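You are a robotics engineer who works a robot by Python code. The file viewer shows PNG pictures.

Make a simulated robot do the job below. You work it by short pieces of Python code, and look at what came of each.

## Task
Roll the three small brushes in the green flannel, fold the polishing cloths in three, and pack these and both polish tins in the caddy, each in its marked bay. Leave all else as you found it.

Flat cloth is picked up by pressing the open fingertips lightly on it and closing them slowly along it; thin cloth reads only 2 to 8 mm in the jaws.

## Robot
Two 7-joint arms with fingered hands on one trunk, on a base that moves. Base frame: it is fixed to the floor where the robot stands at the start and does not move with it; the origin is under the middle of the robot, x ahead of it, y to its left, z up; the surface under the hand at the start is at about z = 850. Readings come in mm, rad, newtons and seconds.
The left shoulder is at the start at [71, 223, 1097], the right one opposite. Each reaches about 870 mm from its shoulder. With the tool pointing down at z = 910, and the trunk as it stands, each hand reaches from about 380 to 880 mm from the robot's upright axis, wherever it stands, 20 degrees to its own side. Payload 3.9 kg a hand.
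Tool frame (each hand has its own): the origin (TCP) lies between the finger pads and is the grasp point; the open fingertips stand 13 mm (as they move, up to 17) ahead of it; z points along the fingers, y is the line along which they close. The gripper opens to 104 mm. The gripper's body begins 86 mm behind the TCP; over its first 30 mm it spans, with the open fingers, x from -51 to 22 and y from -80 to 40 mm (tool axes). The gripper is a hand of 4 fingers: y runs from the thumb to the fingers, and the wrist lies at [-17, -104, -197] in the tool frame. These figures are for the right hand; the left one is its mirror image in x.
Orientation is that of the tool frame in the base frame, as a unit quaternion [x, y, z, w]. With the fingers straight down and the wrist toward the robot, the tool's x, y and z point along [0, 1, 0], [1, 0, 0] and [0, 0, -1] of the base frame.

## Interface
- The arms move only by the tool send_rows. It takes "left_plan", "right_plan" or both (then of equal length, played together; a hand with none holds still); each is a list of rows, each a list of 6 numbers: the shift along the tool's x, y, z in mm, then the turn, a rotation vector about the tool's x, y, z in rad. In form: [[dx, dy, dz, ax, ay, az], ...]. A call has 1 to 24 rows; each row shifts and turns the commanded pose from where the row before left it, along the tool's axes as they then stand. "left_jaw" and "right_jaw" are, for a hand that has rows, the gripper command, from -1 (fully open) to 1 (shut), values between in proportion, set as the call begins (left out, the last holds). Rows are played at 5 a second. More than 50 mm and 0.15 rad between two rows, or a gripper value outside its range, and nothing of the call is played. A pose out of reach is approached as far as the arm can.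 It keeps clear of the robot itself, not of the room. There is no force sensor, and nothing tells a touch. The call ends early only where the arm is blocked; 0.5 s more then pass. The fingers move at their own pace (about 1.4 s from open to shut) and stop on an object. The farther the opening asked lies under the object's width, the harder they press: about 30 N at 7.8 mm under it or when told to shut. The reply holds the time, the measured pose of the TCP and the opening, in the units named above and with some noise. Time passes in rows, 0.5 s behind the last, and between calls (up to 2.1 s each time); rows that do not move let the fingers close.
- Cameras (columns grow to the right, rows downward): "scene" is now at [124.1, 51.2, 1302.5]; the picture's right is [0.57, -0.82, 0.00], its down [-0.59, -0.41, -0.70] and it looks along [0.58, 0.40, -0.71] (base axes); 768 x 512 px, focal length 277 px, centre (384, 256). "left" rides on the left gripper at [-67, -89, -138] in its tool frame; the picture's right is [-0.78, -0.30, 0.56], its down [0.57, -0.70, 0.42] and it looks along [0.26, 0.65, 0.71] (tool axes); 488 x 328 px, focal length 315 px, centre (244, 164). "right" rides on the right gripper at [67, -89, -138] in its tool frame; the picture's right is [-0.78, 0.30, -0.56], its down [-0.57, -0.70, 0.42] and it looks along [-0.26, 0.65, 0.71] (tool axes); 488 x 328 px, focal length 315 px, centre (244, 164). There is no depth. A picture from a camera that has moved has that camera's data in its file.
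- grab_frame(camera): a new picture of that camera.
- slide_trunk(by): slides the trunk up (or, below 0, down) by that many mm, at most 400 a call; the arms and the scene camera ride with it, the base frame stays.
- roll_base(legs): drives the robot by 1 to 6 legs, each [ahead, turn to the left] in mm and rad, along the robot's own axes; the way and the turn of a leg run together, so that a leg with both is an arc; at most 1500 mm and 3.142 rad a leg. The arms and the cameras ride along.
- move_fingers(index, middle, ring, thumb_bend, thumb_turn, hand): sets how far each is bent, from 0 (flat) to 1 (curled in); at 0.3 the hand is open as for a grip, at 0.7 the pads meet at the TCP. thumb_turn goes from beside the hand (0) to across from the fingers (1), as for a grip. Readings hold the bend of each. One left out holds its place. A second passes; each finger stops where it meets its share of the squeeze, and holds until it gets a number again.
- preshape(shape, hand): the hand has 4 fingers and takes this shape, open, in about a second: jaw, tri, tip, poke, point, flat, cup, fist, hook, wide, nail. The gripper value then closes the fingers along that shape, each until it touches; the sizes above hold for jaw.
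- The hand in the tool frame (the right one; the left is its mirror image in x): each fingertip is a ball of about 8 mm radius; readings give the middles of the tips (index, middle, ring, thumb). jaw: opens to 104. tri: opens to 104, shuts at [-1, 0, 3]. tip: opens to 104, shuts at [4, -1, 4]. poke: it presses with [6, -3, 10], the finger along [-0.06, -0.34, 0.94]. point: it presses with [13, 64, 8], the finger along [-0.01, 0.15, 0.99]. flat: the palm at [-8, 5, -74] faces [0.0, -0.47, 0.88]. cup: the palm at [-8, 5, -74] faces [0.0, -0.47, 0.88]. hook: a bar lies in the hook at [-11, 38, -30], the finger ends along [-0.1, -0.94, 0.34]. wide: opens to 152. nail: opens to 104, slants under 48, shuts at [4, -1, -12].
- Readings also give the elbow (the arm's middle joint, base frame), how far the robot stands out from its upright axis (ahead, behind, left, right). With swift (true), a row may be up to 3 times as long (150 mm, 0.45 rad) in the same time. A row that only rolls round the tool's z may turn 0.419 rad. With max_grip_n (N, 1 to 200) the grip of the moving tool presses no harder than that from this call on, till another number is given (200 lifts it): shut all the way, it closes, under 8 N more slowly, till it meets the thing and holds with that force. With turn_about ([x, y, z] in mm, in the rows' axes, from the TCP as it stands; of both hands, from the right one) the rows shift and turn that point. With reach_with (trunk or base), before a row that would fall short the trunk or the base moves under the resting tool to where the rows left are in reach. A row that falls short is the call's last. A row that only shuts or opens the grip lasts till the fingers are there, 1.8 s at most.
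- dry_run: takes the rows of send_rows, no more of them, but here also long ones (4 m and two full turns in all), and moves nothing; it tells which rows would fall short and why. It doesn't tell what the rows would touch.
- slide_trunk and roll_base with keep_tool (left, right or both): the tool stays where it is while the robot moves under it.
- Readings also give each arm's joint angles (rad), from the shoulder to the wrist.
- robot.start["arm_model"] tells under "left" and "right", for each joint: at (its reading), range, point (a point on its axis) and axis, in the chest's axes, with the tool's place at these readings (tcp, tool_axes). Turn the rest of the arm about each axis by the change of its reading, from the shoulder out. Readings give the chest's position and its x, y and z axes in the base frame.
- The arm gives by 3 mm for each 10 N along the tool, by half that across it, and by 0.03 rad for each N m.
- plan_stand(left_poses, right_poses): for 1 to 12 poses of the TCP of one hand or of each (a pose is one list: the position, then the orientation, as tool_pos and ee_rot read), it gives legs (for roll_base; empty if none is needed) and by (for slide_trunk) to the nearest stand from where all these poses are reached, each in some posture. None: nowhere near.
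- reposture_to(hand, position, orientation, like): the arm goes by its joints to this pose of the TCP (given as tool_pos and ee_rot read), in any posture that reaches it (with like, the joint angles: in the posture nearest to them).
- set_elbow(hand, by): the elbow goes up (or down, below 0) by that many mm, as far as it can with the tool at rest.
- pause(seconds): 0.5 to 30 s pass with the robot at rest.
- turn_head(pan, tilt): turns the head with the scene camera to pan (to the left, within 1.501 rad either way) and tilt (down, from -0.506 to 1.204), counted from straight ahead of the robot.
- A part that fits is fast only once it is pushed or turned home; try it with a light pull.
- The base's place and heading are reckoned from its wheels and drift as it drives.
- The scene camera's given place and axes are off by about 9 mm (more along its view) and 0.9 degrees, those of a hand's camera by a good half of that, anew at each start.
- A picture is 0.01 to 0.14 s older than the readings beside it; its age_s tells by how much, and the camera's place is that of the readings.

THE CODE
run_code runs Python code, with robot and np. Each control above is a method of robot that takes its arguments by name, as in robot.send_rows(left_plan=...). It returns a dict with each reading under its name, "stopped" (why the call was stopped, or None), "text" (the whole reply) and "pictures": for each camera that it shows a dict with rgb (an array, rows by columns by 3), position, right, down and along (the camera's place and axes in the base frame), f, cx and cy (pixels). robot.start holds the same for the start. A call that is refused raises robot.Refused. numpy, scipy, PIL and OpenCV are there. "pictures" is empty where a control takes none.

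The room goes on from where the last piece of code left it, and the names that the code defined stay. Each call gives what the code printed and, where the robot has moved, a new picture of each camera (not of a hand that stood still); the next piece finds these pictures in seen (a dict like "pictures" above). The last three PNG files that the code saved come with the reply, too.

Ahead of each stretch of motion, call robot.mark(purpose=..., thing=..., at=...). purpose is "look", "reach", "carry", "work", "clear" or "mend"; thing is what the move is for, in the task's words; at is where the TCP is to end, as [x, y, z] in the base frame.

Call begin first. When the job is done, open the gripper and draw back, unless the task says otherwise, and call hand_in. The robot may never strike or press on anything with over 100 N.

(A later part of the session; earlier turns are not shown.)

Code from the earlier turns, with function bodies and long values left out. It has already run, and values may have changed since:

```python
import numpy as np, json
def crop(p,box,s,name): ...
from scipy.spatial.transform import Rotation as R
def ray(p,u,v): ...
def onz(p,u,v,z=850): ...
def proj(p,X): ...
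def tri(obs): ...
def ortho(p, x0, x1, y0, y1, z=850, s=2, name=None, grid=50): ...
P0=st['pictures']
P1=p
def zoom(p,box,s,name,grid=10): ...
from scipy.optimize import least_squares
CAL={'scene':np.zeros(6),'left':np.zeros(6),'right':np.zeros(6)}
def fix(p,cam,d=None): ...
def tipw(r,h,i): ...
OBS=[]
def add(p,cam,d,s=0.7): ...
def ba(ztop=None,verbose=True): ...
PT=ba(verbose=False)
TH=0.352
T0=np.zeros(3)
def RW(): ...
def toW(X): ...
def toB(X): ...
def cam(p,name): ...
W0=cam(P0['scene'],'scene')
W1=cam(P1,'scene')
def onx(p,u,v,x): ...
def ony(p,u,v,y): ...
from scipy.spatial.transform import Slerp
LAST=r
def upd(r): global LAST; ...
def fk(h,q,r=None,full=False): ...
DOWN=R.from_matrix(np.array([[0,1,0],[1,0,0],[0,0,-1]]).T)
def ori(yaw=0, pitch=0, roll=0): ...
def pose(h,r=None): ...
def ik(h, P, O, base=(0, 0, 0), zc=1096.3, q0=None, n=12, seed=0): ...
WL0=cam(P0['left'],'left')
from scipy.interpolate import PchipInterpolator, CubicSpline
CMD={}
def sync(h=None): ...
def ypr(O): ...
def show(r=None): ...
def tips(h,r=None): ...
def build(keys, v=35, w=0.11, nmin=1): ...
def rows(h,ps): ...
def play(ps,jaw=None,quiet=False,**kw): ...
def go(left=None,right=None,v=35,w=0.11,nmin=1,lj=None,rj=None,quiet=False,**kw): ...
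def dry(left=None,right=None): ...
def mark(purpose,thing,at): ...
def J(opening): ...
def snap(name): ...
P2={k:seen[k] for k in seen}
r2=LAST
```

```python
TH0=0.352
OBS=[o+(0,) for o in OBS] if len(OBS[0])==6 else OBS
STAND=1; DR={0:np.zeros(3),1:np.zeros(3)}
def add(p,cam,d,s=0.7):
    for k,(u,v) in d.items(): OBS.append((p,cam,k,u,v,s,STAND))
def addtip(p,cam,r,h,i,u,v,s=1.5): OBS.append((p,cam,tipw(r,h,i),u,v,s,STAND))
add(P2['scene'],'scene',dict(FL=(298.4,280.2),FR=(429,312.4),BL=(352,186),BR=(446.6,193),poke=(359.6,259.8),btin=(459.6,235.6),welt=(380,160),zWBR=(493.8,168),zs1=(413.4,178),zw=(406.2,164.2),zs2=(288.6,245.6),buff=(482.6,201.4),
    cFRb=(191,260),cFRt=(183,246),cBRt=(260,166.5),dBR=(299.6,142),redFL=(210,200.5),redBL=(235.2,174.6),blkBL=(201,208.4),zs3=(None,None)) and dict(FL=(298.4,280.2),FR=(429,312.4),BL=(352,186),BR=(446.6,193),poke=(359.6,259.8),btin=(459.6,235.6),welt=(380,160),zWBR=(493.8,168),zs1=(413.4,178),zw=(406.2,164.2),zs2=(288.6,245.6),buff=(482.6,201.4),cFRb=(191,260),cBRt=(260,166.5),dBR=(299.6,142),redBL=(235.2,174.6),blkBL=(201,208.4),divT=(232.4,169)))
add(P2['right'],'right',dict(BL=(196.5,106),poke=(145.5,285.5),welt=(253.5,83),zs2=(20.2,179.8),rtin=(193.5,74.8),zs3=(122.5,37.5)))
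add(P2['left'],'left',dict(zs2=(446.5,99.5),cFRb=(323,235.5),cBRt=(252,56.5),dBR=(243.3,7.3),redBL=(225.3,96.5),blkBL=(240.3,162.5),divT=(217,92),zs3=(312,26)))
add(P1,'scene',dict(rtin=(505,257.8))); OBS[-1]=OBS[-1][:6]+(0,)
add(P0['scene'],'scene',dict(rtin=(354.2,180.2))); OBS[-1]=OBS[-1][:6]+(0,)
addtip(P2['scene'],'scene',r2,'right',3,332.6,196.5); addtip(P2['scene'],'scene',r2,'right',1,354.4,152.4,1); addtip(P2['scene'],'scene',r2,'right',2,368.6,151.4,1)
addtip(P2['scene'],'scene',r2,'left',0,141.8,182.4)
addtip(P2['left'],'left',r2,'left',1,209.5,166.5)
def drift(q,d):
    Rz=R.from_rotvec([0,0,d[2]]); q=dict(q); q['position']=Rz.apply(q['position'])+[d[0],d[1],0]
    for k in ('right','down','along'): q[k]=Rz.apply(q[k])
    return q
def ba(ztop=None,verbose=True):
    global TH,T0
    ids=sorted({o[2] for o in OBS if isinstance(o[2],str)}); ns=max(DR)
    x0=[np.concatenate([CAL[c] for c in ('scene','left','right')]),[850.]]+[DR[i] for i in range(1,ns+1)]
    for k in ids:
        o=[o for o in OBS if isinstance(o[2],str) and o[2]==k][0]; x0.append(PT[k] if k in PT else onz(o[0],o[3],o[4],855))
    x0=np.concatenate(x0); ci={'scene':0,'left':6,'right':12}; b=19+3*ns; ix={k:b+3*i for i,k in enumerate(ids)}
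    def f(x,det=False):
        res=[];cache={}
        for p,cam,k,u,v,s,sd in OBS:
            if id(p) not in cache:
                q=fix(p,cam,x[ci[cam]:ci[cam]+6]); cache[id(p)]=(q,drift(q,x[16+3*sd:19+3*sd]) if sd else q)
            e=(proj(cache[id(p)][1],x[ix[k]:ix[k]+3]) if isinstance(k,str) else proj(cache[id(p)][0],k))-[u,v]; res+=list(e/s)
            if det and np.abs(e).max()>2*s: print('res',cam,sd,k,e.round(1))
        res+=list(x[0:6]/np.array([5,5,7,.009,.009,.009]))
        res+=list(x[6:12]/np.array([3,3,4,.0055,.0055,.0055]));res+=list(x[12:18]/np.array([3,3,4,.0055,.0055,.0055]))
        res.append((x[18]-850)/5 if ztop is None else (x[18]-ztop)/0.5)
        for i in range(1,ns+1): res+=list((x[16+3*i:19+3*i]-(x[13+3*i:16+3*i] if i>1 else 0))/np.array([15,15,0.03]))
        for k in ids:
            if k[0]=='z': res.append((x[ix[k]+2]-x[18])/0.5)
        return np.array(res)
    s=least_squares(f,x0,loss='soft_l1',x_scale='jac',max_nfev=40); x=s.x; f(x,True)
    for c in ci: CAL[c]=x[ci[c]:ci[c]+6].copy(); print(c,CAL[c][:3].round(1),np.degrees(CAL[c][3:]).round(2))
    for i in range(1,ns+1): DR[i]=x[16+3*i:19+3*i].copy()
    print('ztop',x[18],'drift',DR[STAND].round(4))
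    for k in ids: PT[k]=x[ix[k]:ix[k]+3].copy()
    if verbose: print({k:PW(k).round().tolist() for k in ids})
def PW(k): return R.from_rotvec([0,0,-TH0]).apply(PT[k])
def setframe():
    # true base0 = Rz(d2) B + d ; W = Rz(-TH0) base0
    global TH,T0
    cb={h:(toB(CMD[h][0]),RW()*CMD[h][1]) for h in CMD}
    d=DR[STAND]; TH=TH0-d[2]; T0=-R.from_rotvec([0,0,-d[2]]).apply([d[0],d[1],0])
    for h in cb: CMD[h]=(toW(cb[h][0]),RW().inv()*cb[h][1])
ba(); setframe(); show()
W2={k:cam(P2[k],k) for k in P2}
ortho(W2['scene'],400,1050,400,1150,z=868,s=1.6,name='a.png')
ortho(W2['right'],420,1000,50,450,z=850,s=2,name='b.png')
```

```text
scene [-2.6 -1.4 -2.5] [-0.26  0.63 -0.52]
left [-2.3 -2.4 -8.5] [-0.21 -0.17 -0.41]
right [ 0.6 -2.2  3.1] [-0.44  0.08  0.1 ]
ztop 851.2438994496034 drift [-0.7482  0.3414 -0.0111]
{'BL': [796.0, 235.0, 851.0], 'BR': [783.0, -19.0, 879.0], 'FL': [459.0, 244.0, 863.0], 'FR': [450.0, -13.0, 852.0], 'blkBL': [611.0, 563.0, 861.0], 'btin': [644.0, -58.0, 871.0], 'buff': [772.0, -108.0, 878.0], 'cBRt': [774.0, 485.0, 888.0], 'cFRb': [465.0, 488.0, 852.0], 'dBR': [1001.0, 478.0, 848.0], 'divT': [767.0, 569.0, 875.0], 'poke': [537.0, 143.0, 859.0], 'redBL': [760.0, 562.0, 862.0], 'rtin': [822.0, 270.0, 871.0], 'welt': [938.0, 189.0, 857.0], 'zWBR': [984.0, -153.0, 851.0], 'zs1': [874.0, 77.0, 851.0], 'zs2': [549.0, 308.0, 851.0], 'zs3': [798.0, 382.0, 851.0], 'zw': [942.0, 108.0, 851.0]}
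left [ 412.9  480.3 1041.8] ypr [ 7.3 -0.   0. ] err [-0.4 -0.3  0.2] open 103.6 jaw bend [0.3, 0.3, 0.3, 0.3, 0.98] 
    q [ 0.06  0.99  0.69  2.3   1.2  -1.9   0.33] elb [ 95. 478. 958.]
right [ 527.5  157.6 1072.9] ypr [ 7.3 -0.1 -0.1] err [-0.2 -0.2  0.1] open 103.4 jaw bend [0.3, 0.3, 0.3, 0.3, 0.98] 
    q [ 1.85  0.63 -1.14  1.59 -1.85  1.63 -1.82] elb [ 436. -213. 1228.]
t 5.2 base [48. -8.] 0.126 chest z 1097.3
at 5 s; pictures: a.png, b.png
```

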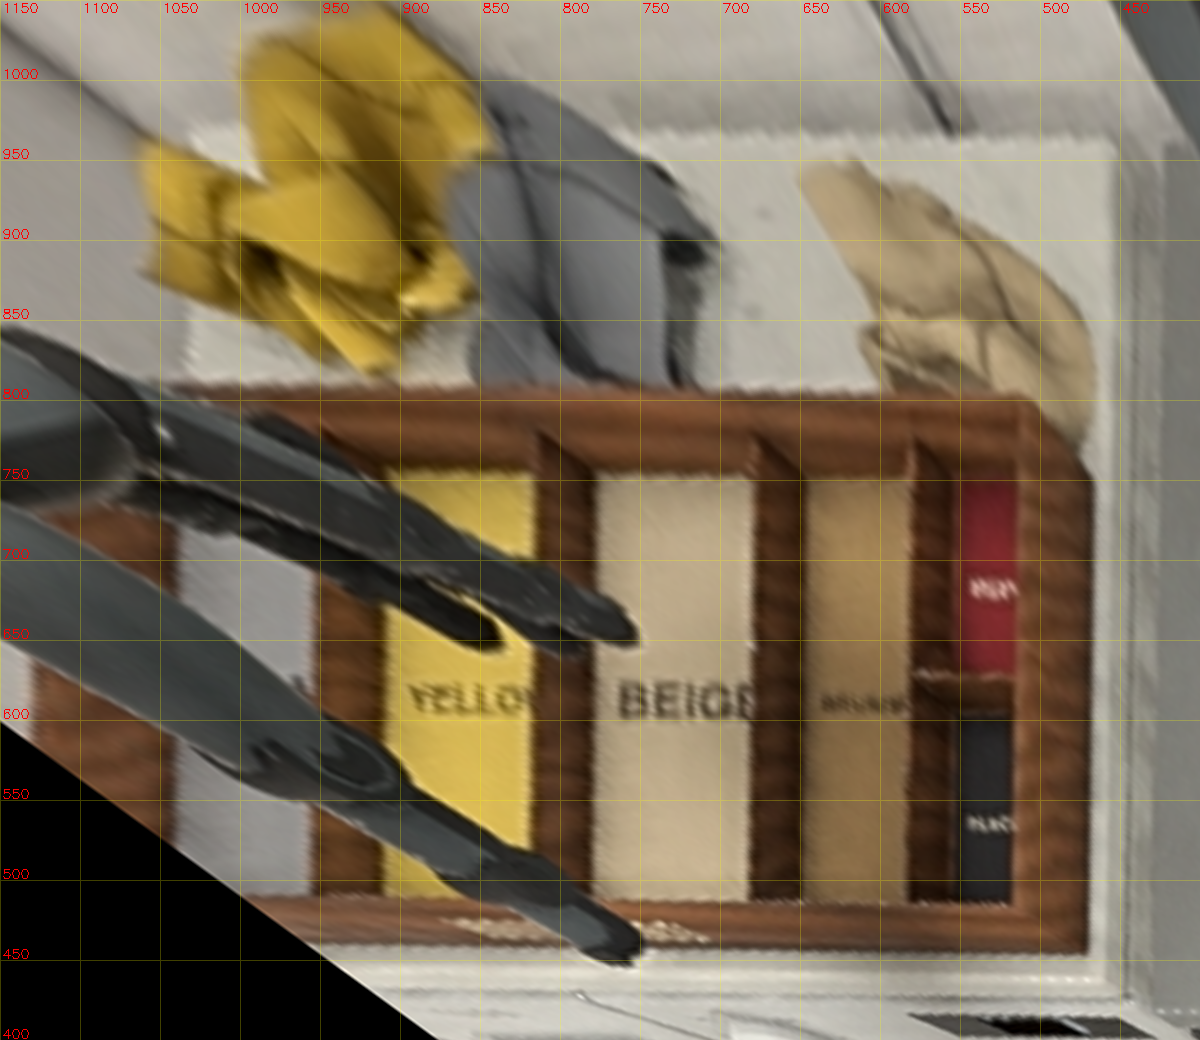

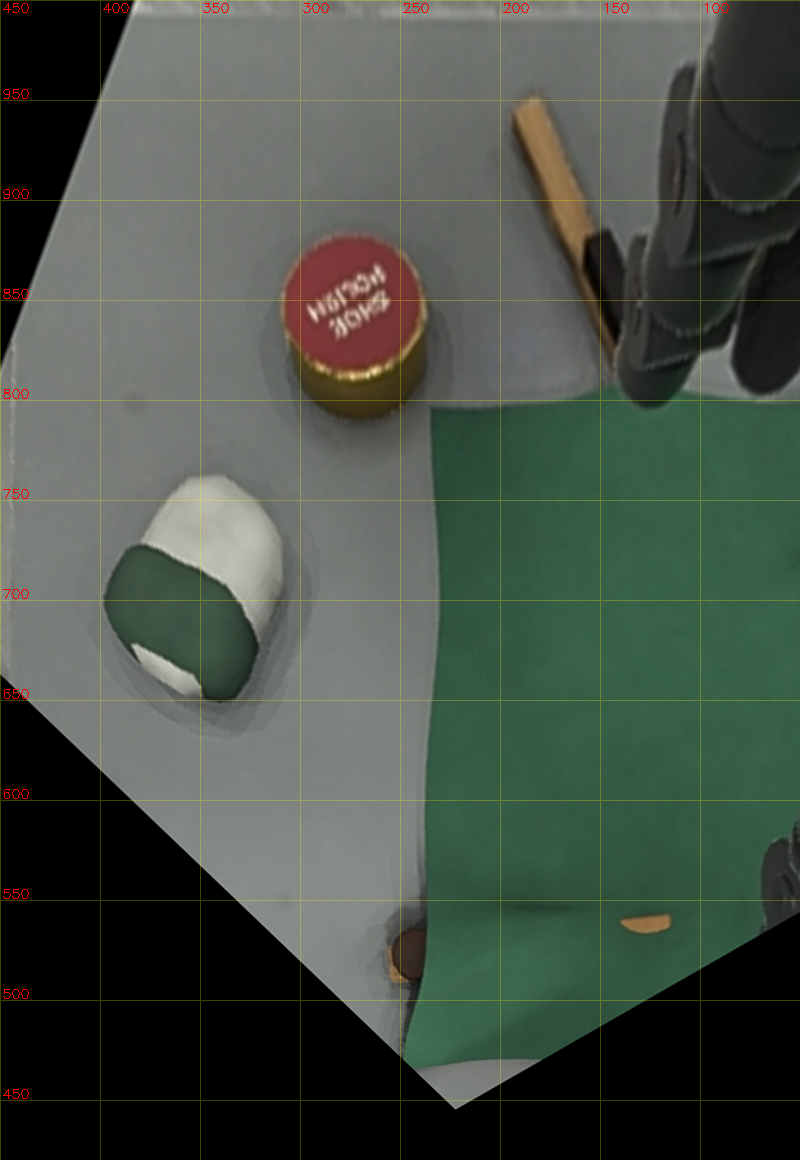

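```python
mark('reach','small brushes',(521,290,895))
r=upd(robot.preshape(shape='tip',hand='left')); print(r['left_fingertips'],r['left_bend'])
L=[((521,295,900),ori(0,0,-20))]; Rr=[((758,-58,935),ori(0))]
dry(L+[((521,243,865),ori(0,0,-20))],Rr+[((758,-58,877),ori(0))])
go(L,Rr,lj=J(48),rj=J(58))
print(tips('left').round(1),tips('right').round(1))
```

```text
[[-12.3, 57.5, 2.8], [11.0, -3.2, -44.1], [29.9, -7.0, -51.4], [0.3, -60.2, 0.7]] [0.32, 0.92, 0.93, 0.3, 0.98]
every row is in reach
left [520.4 294.4 900.4] ypr [ -0.3  -0.1 -20.1] err [-0.6 -0.6  0.4] open 46.6 tip bend [0.52, 0.93, 0.95, 0.52, 1.0] 
    q [ 0.09  0.86  0.03  2.31  1.02 -1.4   0.62] elb [114. 445. 912.]
right [757.7 -58.3 934.3] ypr [ 0.1 -0.   0. ] err [-0.3 -0.3 -0.7] open 57.4 jaw bend [0.48, 0.48, 0.48, 0.48, 1.0] 
    q [ 1.46  0.97 -1.25  1.32 -1.96  1.16 -2.27] elb [ 427. -334. 1143.]
t 8.9 base [48. -8.] 0.126 chest z 1096.9
[[551.4 283.4 899.1]
 [517.8 320.5 939.3]
 [513.4 341.1 940.9]
 [487.9 293.7 897.4]] [[794.  -49.1 930.9]
 [794.7 -68.7 929.4]
 [794.9 -91.4 933.7]
 [720.4 -58.3 931. ]]
at 9 s; pictures: scene, right, left
```

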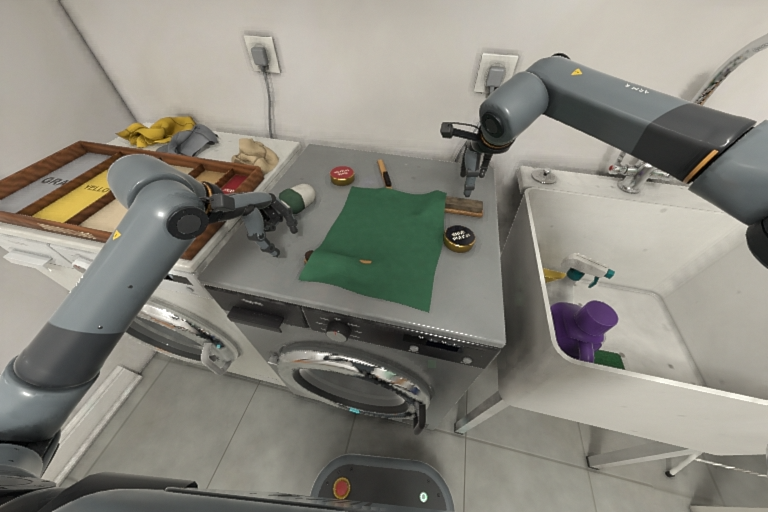

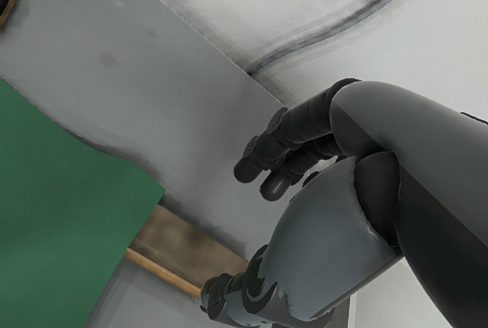

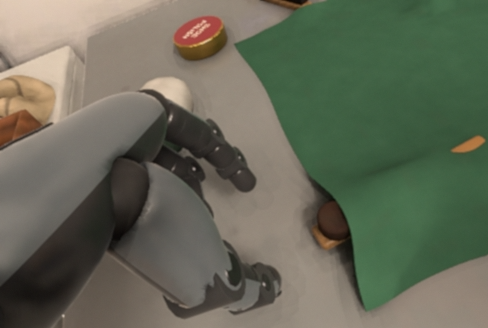

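```python
P3=dict(seen); r3=LAST
zoom(P3['left'],(200,0,488,328),4,'a.png')
zoom(P3['right'],(80,30,340,328),4,'b.png')
```

```text
at 9 s; pictures: a.png, b.png
```

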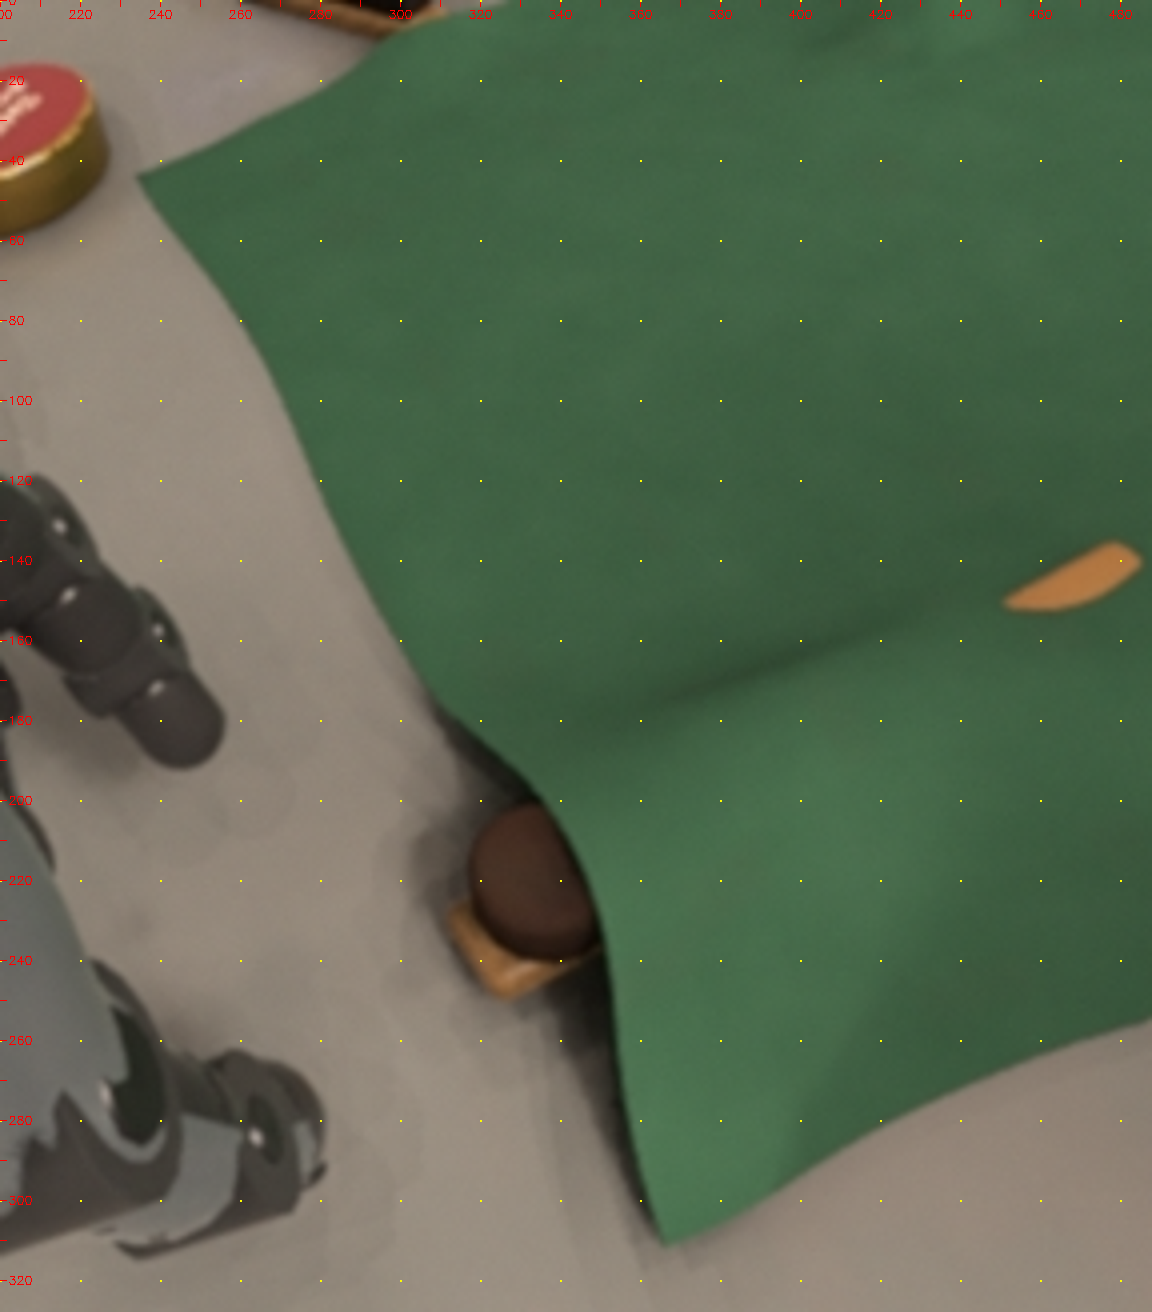

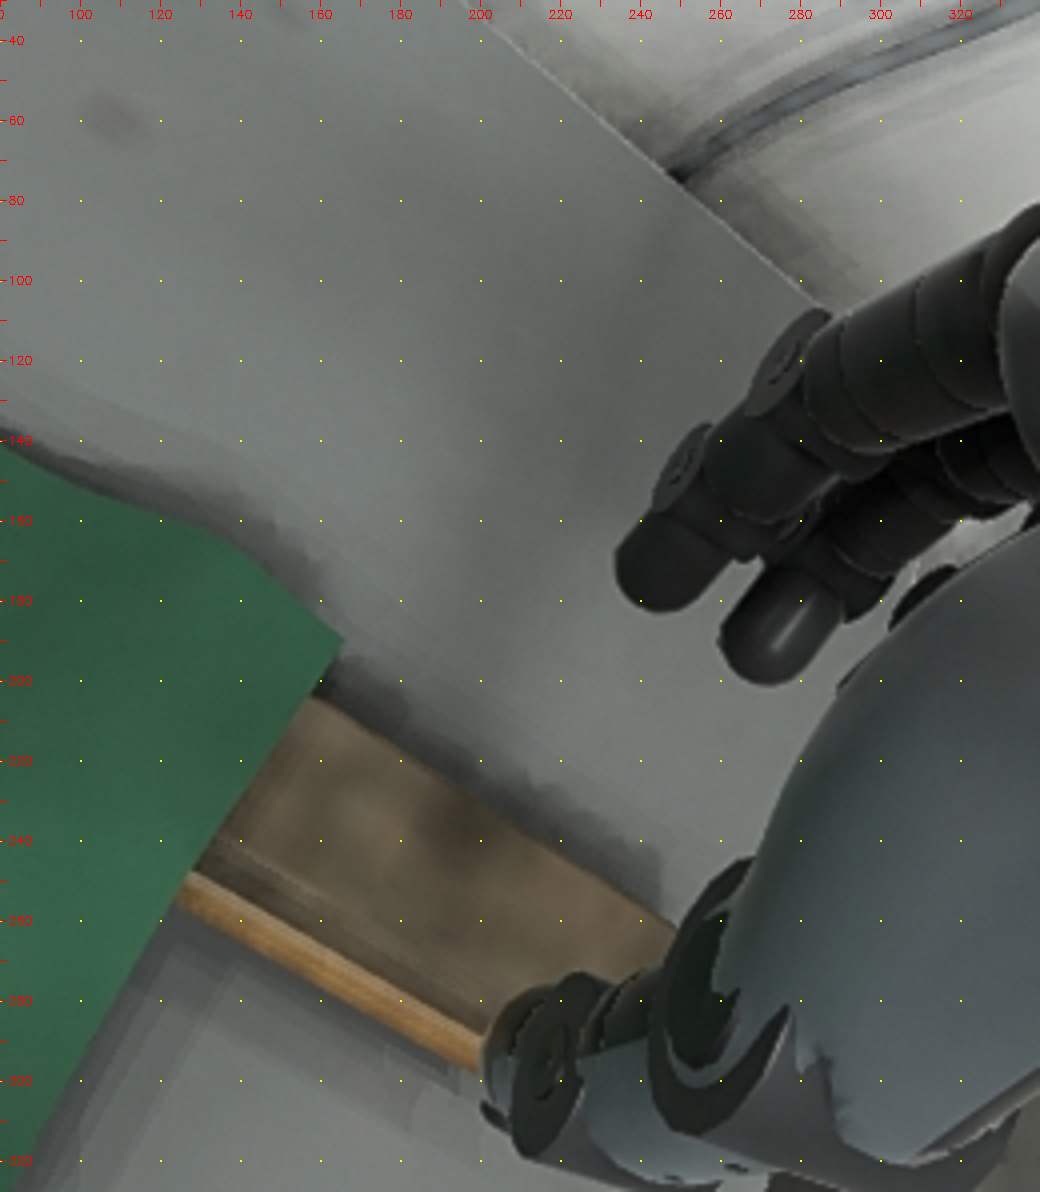

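```python
add(P3['left'],'left',dict(BL=(233.8,44),FL=(366,311.5),poke=(450.5,150.5),zs2=(233.5,230.5),rtin=(199,29.5),dhead=(333.5,216.5)))
add(P2['right'],'right',dict(dhead=(55.5,238)),1.2)
add(P3['right'],'right',dict(BR=(166,190),zs1=(108.5,59.5)))
addtip(P3['left'],'left',r3,'left',0,245.3,181.3,0.8); addtip(P3['right'],'right',r3,'right',0,244.8,171.6,0.8); addtip(P3['right'],'right',r3,'right',1,271.3,189.8,0.8)
ba(); setframe()
W3={k:cam(P3[k],k) for k in P3}
print('buff top',[onz(W3['right'],u,v,878).round(1) for u,v in [(157,203),(249,262),(135,239),(203,280)]])
print('buff wood',[onz(W3['right'],u,v,z).round(1) for u,v,z in [(123,257,852),(199,298,852),(128,247,861)]])
print('dauber',[onz(W3['left'],u,v,859).round(1) for u,v in [(312,229),(326,246),(485,140),(478,135.5)]])
print('dauber head',[onz(W3['left'],u,v,PW('dhead')[2]).round(1) for u,v in [(317,217),(333,201),(338,233)]])
print('edge',[onz(W3['left'],u,v,z).round(1) for u,v,z in [(310,176,866),(335,199,873),(350,228,873),(355,270,868)]])
```

```text
res right 1 [768.01304001 217.67060305 929.4       ] [-2.6 -0.5]
scene [-3.3 -1.4 -2.3] [-0.27  0.73 -0.48]
left [-1.9 -1.8 -7.2] [-0.08 -0.14 -0.45]
right [ 0.1 -3.4  3.3] [-0.63  0.21  0.1 ]
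ztop 850.4207703326621 drift [-0.1128 -0.4692 -0.0097]
{'BL': [796.0, 234.0, 851.0], 'BR': [784.0, -20.0, 878.0], 'FL': [466.0, 248.0, 853.0], 'FR': [451.0, -13.0, 850.0], 'blkBL': [612.0, 562.0, 861.0], 'btin': [644.0, -58.0, 871.0], 'buff': [772.0, -109.0, 878.0], 'cBRt': [774.0, 485.0, 887.0], 'cFRb': [465.0, 487.0, 852.0], 'dBR': [1003.0, 478.0, 847.0], 'dhead': [520.0, 240.0, 870.0], 'divT': [768.0, 569.0, 874.0], 'poke': [537.0, 142.0, 859.0], 'redBL': [761.0, 562.0, 861.0], 'rtin': [817.0, 268.0, 875.0], 'welt': [938.0, 188.0, 857.0], 'zWBR': [985.0, -154.0, 850.0], 'zs1': [875.0, 75.0, 850.0], 'zs2': [550.0, 307.0, 851.0], 'zs3': [799.0, 381.0, 850.0], 'zw': [943.0, 107.0, 850.0]}
buff top [array([772. , -19.7, 878. ]), array([771.5, -99.2, 878. ]), array([744.1, -19.5, 878. ]), array([743.4, -70.8, 878. ])]
buff wood [array([739.5, -22.5, 852. ]), array([740.4, -83.6, 852. ]), array([743.7, -20.7, 861. ])]
dauber [array([522.7, 254.7, 859. ]), array([508.2, 251.7, 859. ]), array([534.2, 118. , 859. ]), array([539.6, 118.8, 859. ])]
dauber head [array([523.7, 249.6, 870.5]), array([529.9, 235.1, 870.5]), array([508.3, 242.9, 870.5])]
edge [array([558.3, 239. , 866. ]), array([529.4, 233.9, 873. ]), array([507.2, 235.4, 873. ]), array([484.9, 244.5, 868. ])]
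at 9 s; pictures: none, as the robot has not moved
```

```python
mark('reach','small brushes',(520,244,867))
go([((520,270,869),ori(0,0,-20)),((520,244,867),ori(0,0,-20))],[((757.5,-58,900),ori(0)),((757.5,-58,876),ori(0))],v=[18,10],lj=J(40),rj=J(54))
go([CMD['left']],[CMD['right']],lj=J(8),rj=J(14),max_grip_n=14)
print(tips('left').round(1),tips('right').round(1))
```

```text
left [518.  243.4 867. ] ypr [ -0.   -0.1 -20.1] err [-2.  -0.6  0. ] open 38.3 tip bend [0.55, 0.93, 0.95, 0.55, 1.0] 
    q [ 0.08  0.8  -0.15  2.35  0.83 -1.34  0.71] elb [115. 432. 896.]
right [757.2 -58.4 876.1] ypr [ 0.1 -0.   0. ] err [-0.3 -0.4  0.1] open 53.5 jaw bend [0.49, 0.49, 0.49, 0.5, 1.0] 
    q [ 1.39  0.94 -1.29  1.32 -2.02  1.08 -2.22] elb [ 430. -332. 1120.]
t 10.6 base [49. -9.] 0.127 chest z 1096.6
left [517.9 243.1 867.4] ypr [ -0.   -0.1 -20.1] err [-2.1 -0.9  0.4] open 15.2 tip bend [0.65, 0.97, 0.99, 0.63, 1.0] 
    q [ 0.08  0.8  -0.15  2.35  0.83 -1.35  0.71] elb [115. 432. 897.]
right [757.1 -58.7 875.9] ypr [0.1 0.1 0.1] err [-0.4 -0.7 -0.1] open 26.3 jaw bend [0.61, 0.61, 0.61, 0.6, 1.0] 
    q [ 1.38  0.94 -1.29  1.32 -2.02  1.08 -2.22] elb [ 430. -332. 1120.]
t 12.1 base [49. -9.] 0.127 chest z 1096.6
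[[532.3 234.5 866.8]
 [515.5 271.1 912.8]
 [511.4 291.6 914.5]
 [499.1 243.6 864.6]] [[777.3 -49.8 872.3]
 [777.4 -70.5 873.8]
 [777.5 -89.6 875.4]
 [733.8 -59.  872.7]]
at 12 s; pictures: scene, right, left
```

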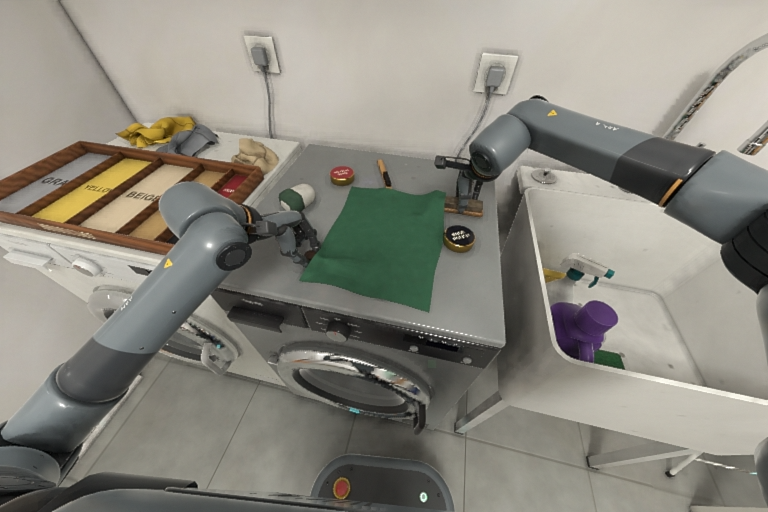

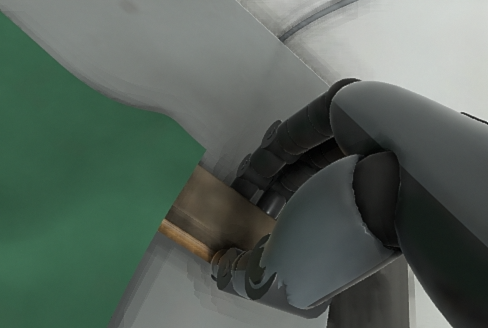

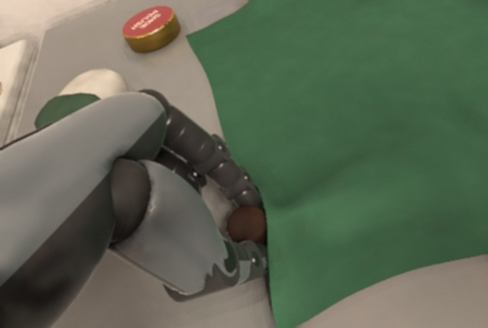

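```python
mark('carry','small brushes',(505,385,870))
go([((514,285,868),ori(0,0,-20)),((504,385,870),ori(0,0,-20))],[((762,-80,877.5),ori(0)),((768,-112,880),ori(0))],v=[12,18])
print(tips('left').round(1),tips('right').round(1))
```

```text
left [503.5 383.8 869.9] ypr [ -0.   -0.1 -20.1] err [-0.5 -1.2 -0.1] open 14.7 tip bend [0.65, 1.0, 1.0, 0.63, 1.0] 
    q [-0.06  0.88  0.23  2.17  1.17 -1.33  0.35] elb [ 75. 451. 916.]
right [ 768.9 -112.3  879. ] ypr [ 0.1 -0.   0. ] err [ 0.9 -0.3 -1. ] open 26.3 jaw bend [0.61, 0.61, 0.61, 0.6, 1.0] 
    q [ 1.34  1.05 -1.28  1.32 -1.96  1.02 -2.33] elb [ 416. -361. 1123.]
t 14.9 base [49. -9.] 0.127 chest z 1096.6
[[517.9 375.2 869.3]
 [501.1 414.  919.5]
 [499.  433.5 919.9]
 [486.  385.2 866.1]] [[ 789.1 -103.5  875.4]
 [ 789.2 -124.2  876.9]
 [ 789.3 -143.3  878.5]
 [ 745.6 -112.7  875.8]]
at 15 s; pictures: scene, right, left
```

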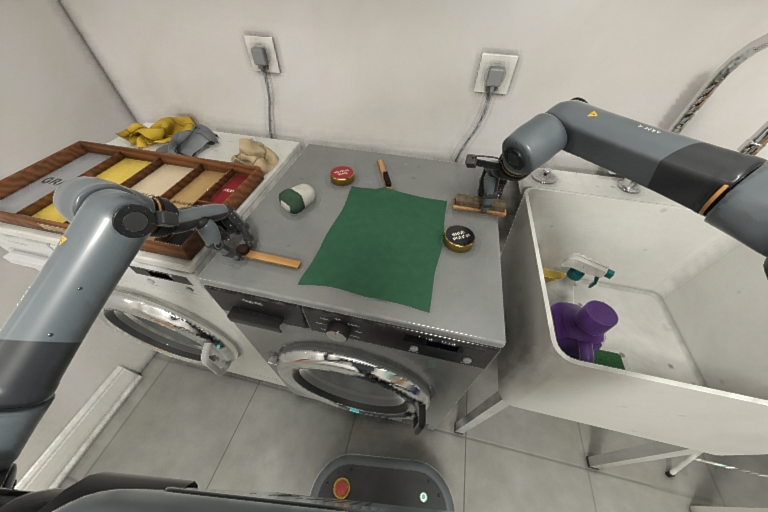

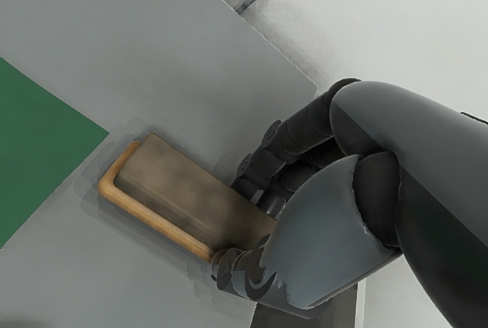

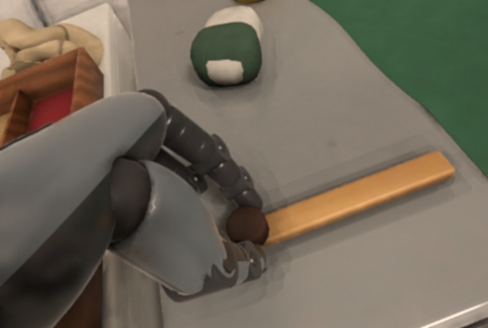

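```python
def V(): return {k:cam(seen[k],k) for k in seen}
W=V()
ortho(W['scene'],400,1000,-200,450,z=851,s=1.7,name='a.png')
ortho(W['left'],440,600,220,420,z=861,s=5,name='b.png',grid=20)
ortho(W['right'],700,840,-180,20,z=863,s=5,name='c.png',grid=20)
```

```text
at 15 s; pictures: a.png, b.png, c.png
```

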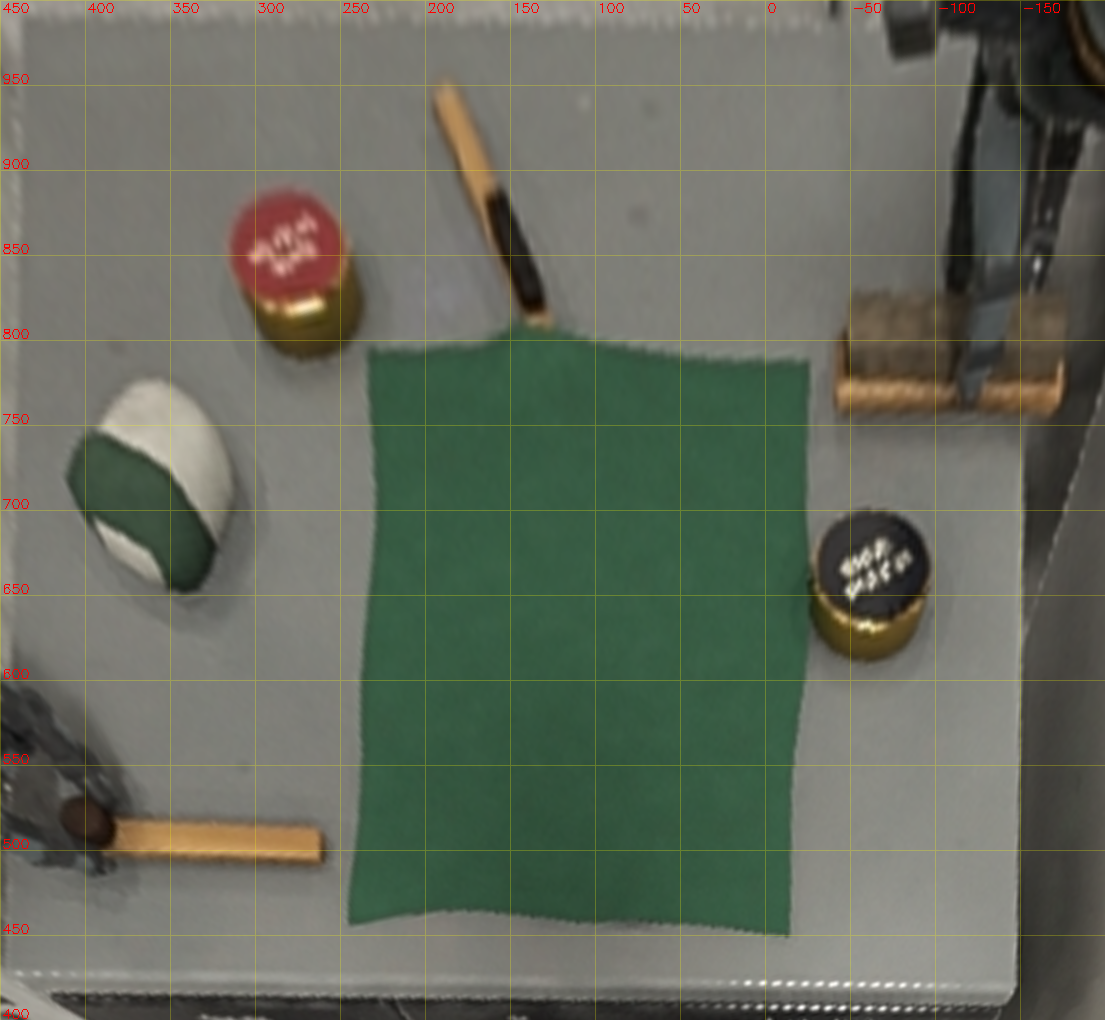

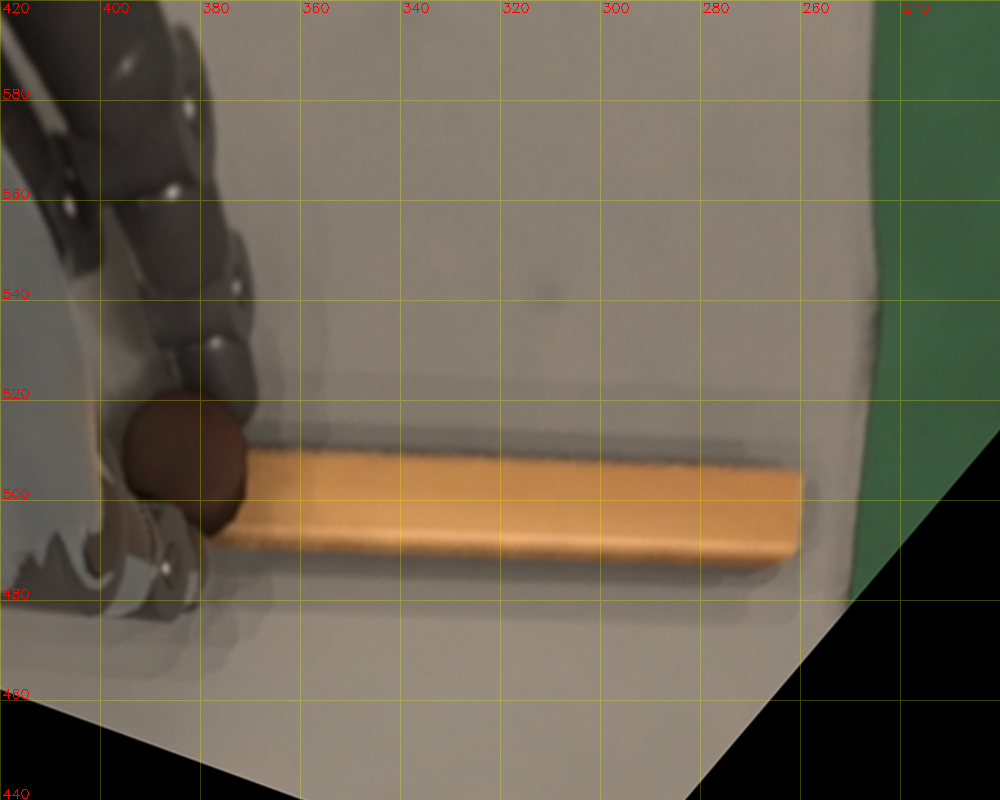

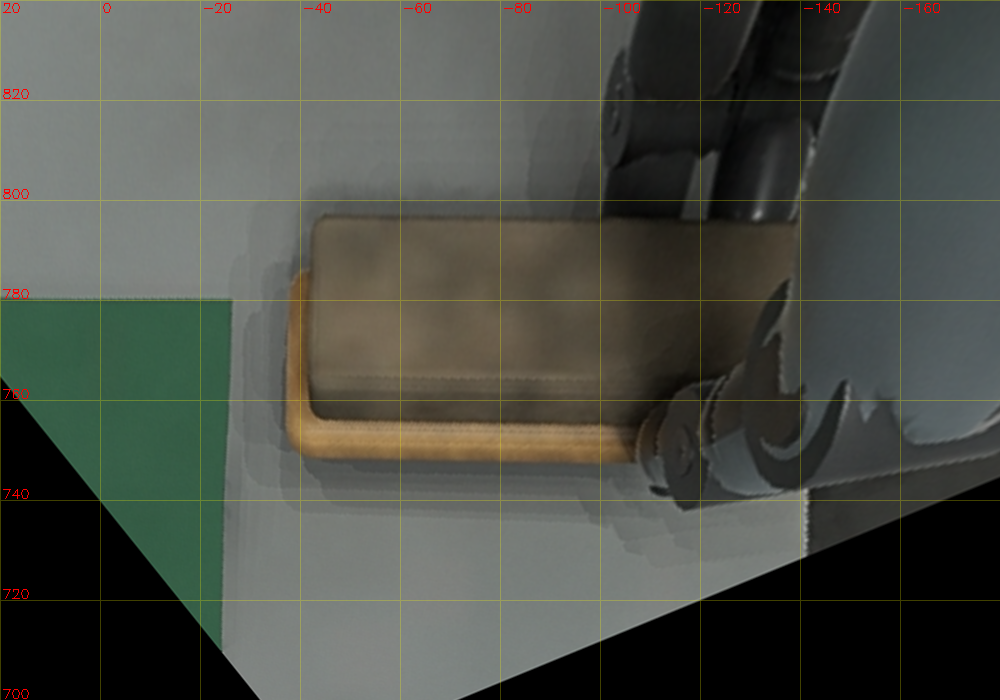

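```python
mark('carry','small brushes',(578.5,181,869.5))
O=ori(0,0,-20)
go([((520,355,895),O),((573,200,897),O),((578.5,181,880),O),((578.5,181,869.5),O)],v=[25,40,18,8])
W=V() if False else None
p=snap('left'); ortho(p,500,660,20,230,z=861,s=5,name='b.png',grid=20)
```

```text
left [578.3 178.4 870.1] ypr [ -0.   -0.1 -20.1] err [-0.2 -2.6  0.6] open 14.7 tip bend [0.65, 1.0, 1.0, 0.63, 1.0] 
    q [ 0.36  0.74 -0.41  2.19  0.72 -1.34  0.86] elb [193. 417. 900.]
right [ 769.  -112.4  879. ] ypr [ 0.1 -0.   0. ] err [ 1.  -0.4 -1. ] open 26.3 jaw bend [0.61, 0.61, 0.61, 0.6, 1.0] 
    q [ 1.34  1.05 -1.28  1.32 -1.96  1.02 -2.33] elb [ 418. -360. 1122.]
t 17.3 base [49. -9.] 0.127 chest z 1096.6
at 17 s; pictures: scene, left, b.png
```

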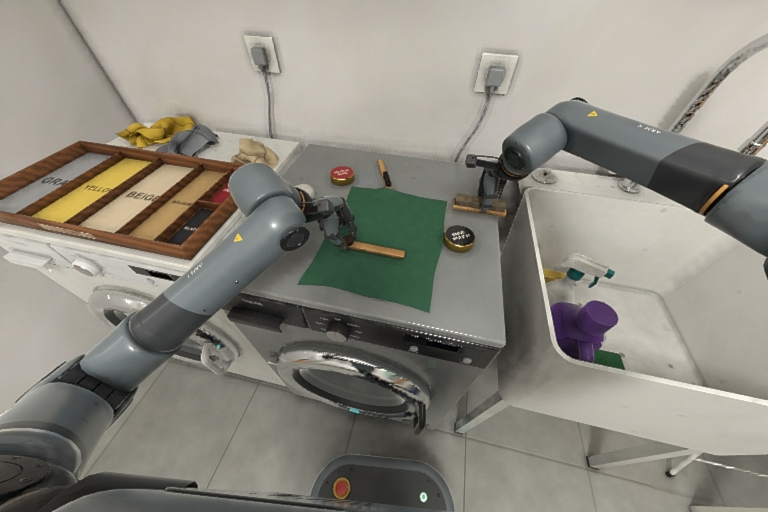

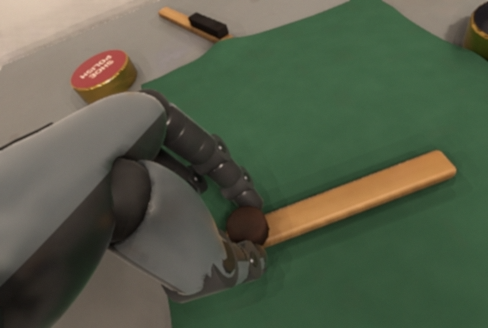

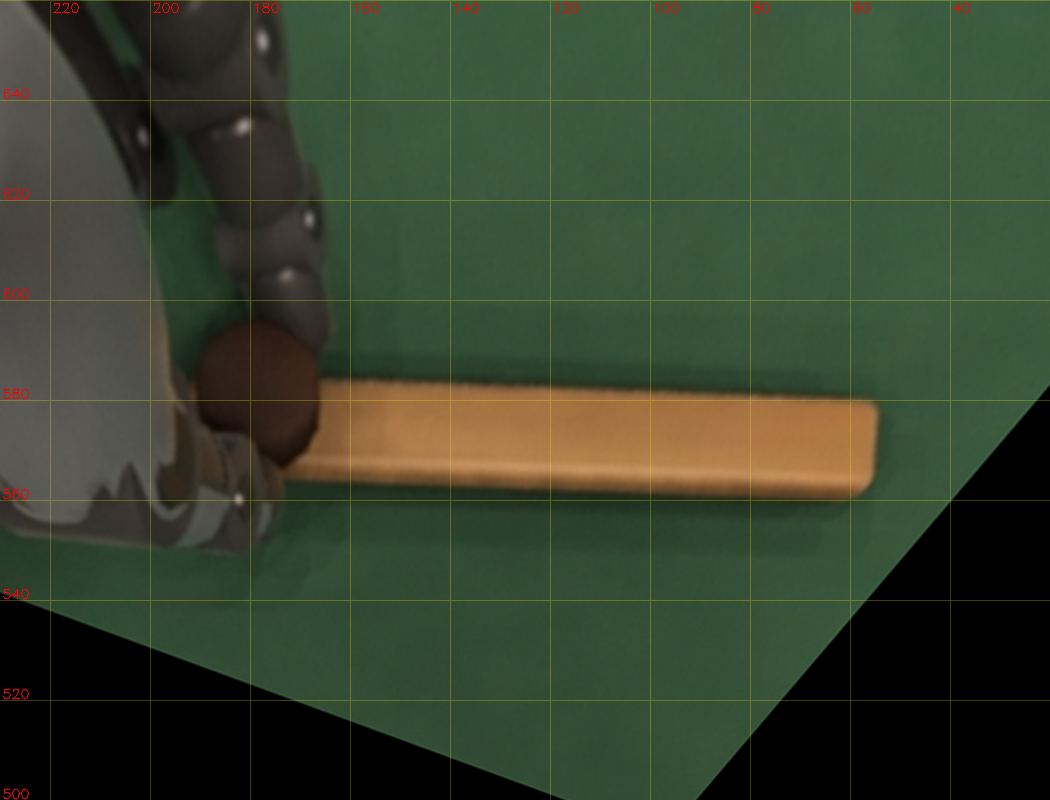

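```python
W=V(); WL4=W['left']
zoom(WL4,(140,0,260,60),10,'a.png')
for roll in (20,28,35):
    print(roll); dry([((578,190,930),ori(0,0,-15)),((835,142,930),ori(-52,0,roll)),((838,143,868),ori(-52,0,roll)),((700,110,920),ori(-20,0,roll)),((575,55,880),ori(10,0,roll))])
```

```text
20
every row is in reach
28
every row is in reach
35
every row is in reach
at 17 s; pictures: scene, a.png
```

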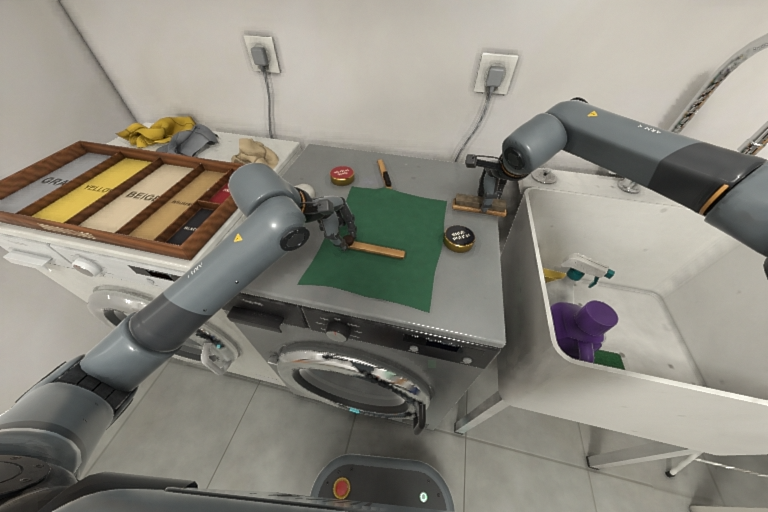

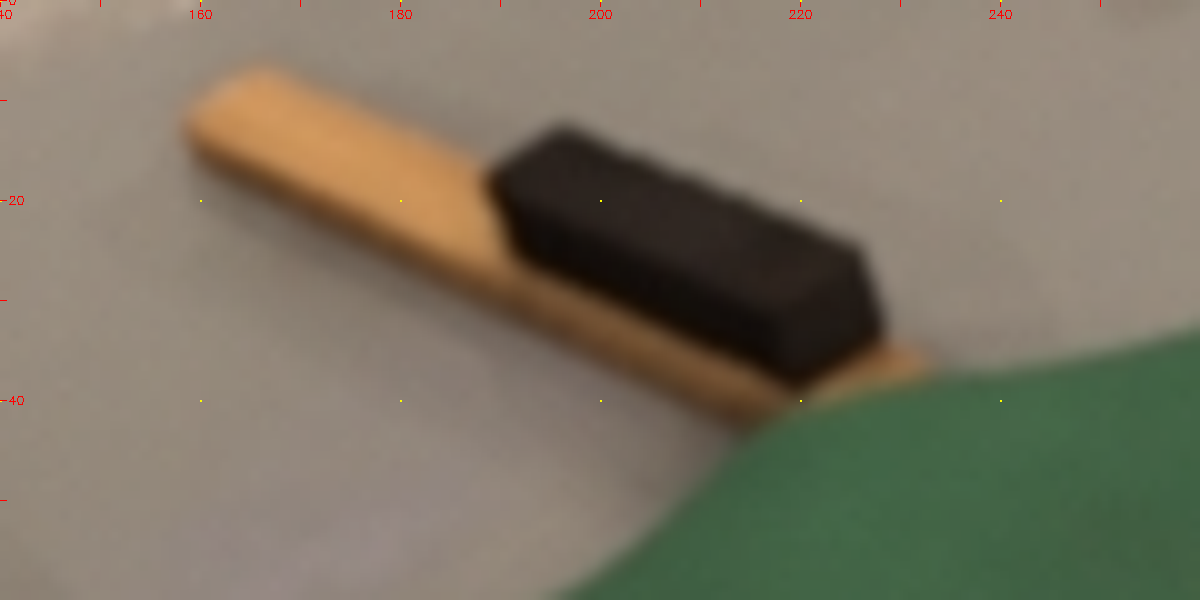

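```python
b=[onz(WL4,u,v,858.5) for u,v in [(192,25.5),(219.5,38.5),(228.5,33.5),(158.5,12),(166.5,6.5)]]; print(np.round(b,1))
for z in (866,868,870): print(z,np.round([onz(WL4,u,v,z)[:2] for u,v in [(188.5,18),(217,31),(226,24.5),(196.5,12.3)]],1).tolist())
mark('clear','small brushes',(578.5,186,900))
go([CMD['left']],lj=J(36),quiet=True)
mark('reach','small brushes',(835,140,905))
go([((580,186,905),ori(-3,0,-17)),((760,150,935),ori(-42,0,15)),((835,141,902),ori(-52,0,24))],v=[22,40,25],w=0.13)
p=snap('left'); zoom(p,(180,60,420,328),4,'a.png'); ortho(p,780,960,90,230,z=858.5,s=5,name='b.png',grid=20); print(tips('left').round(1))
```

```text
[[859.2 160.3 858.5]
 [806.2 138.9 858.5]
 [808.6 127.8 858.5]
 [933.4 194.1 858.5]
 [939.8 181.6 858.5]]
866 [[864.0, 160.7], [808.7, 138.6], [814.1, 126.7], [869.7, 149.4]]
868 [[859.3, 160.8], [804.7, 138.9], [810.1, 127.2], [865.0, 149.5]]
870 [[854.7, 160.8], [800.7, 139.2], [806.0, 127.7], [860.3, 149.7]]
left [833.9 140.8 901.7] ypr [-51.9   0.2  23.9] err [-1.1 -0.2 -0.3] open 37.1 tip bend [0.57, 0.93, 0.95, 0.56, 1.0] 
    q [ 1.24  0.39 -0.81  0.96  0.99 -0.98 -0.48] elb [ 388.  284. 1041.]
right [ 768.9 -112.2  879.1] ypr [0.1 0.1 0.1] err [ 0.9 -0.2 -0.9] open 24.3 jaw bend [0.61, 0.6, 0.61, 0.6, 1.0] 
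    q [ 1.34  1.05 -1.28  1.32 -1.96  1.02 -2.33] elb [ 413. -365. 1121.]
t 22.0 base [49. -9.] 0.127 chest z 1096.6
[[843.4 116.7 894.2]
 [825.2 138.5 947.8]
 [833.4 149.8 963.4]
 [817.8 162.5 898.9]]
at 22 s; pictures: scene, left, a.png, b.png
```

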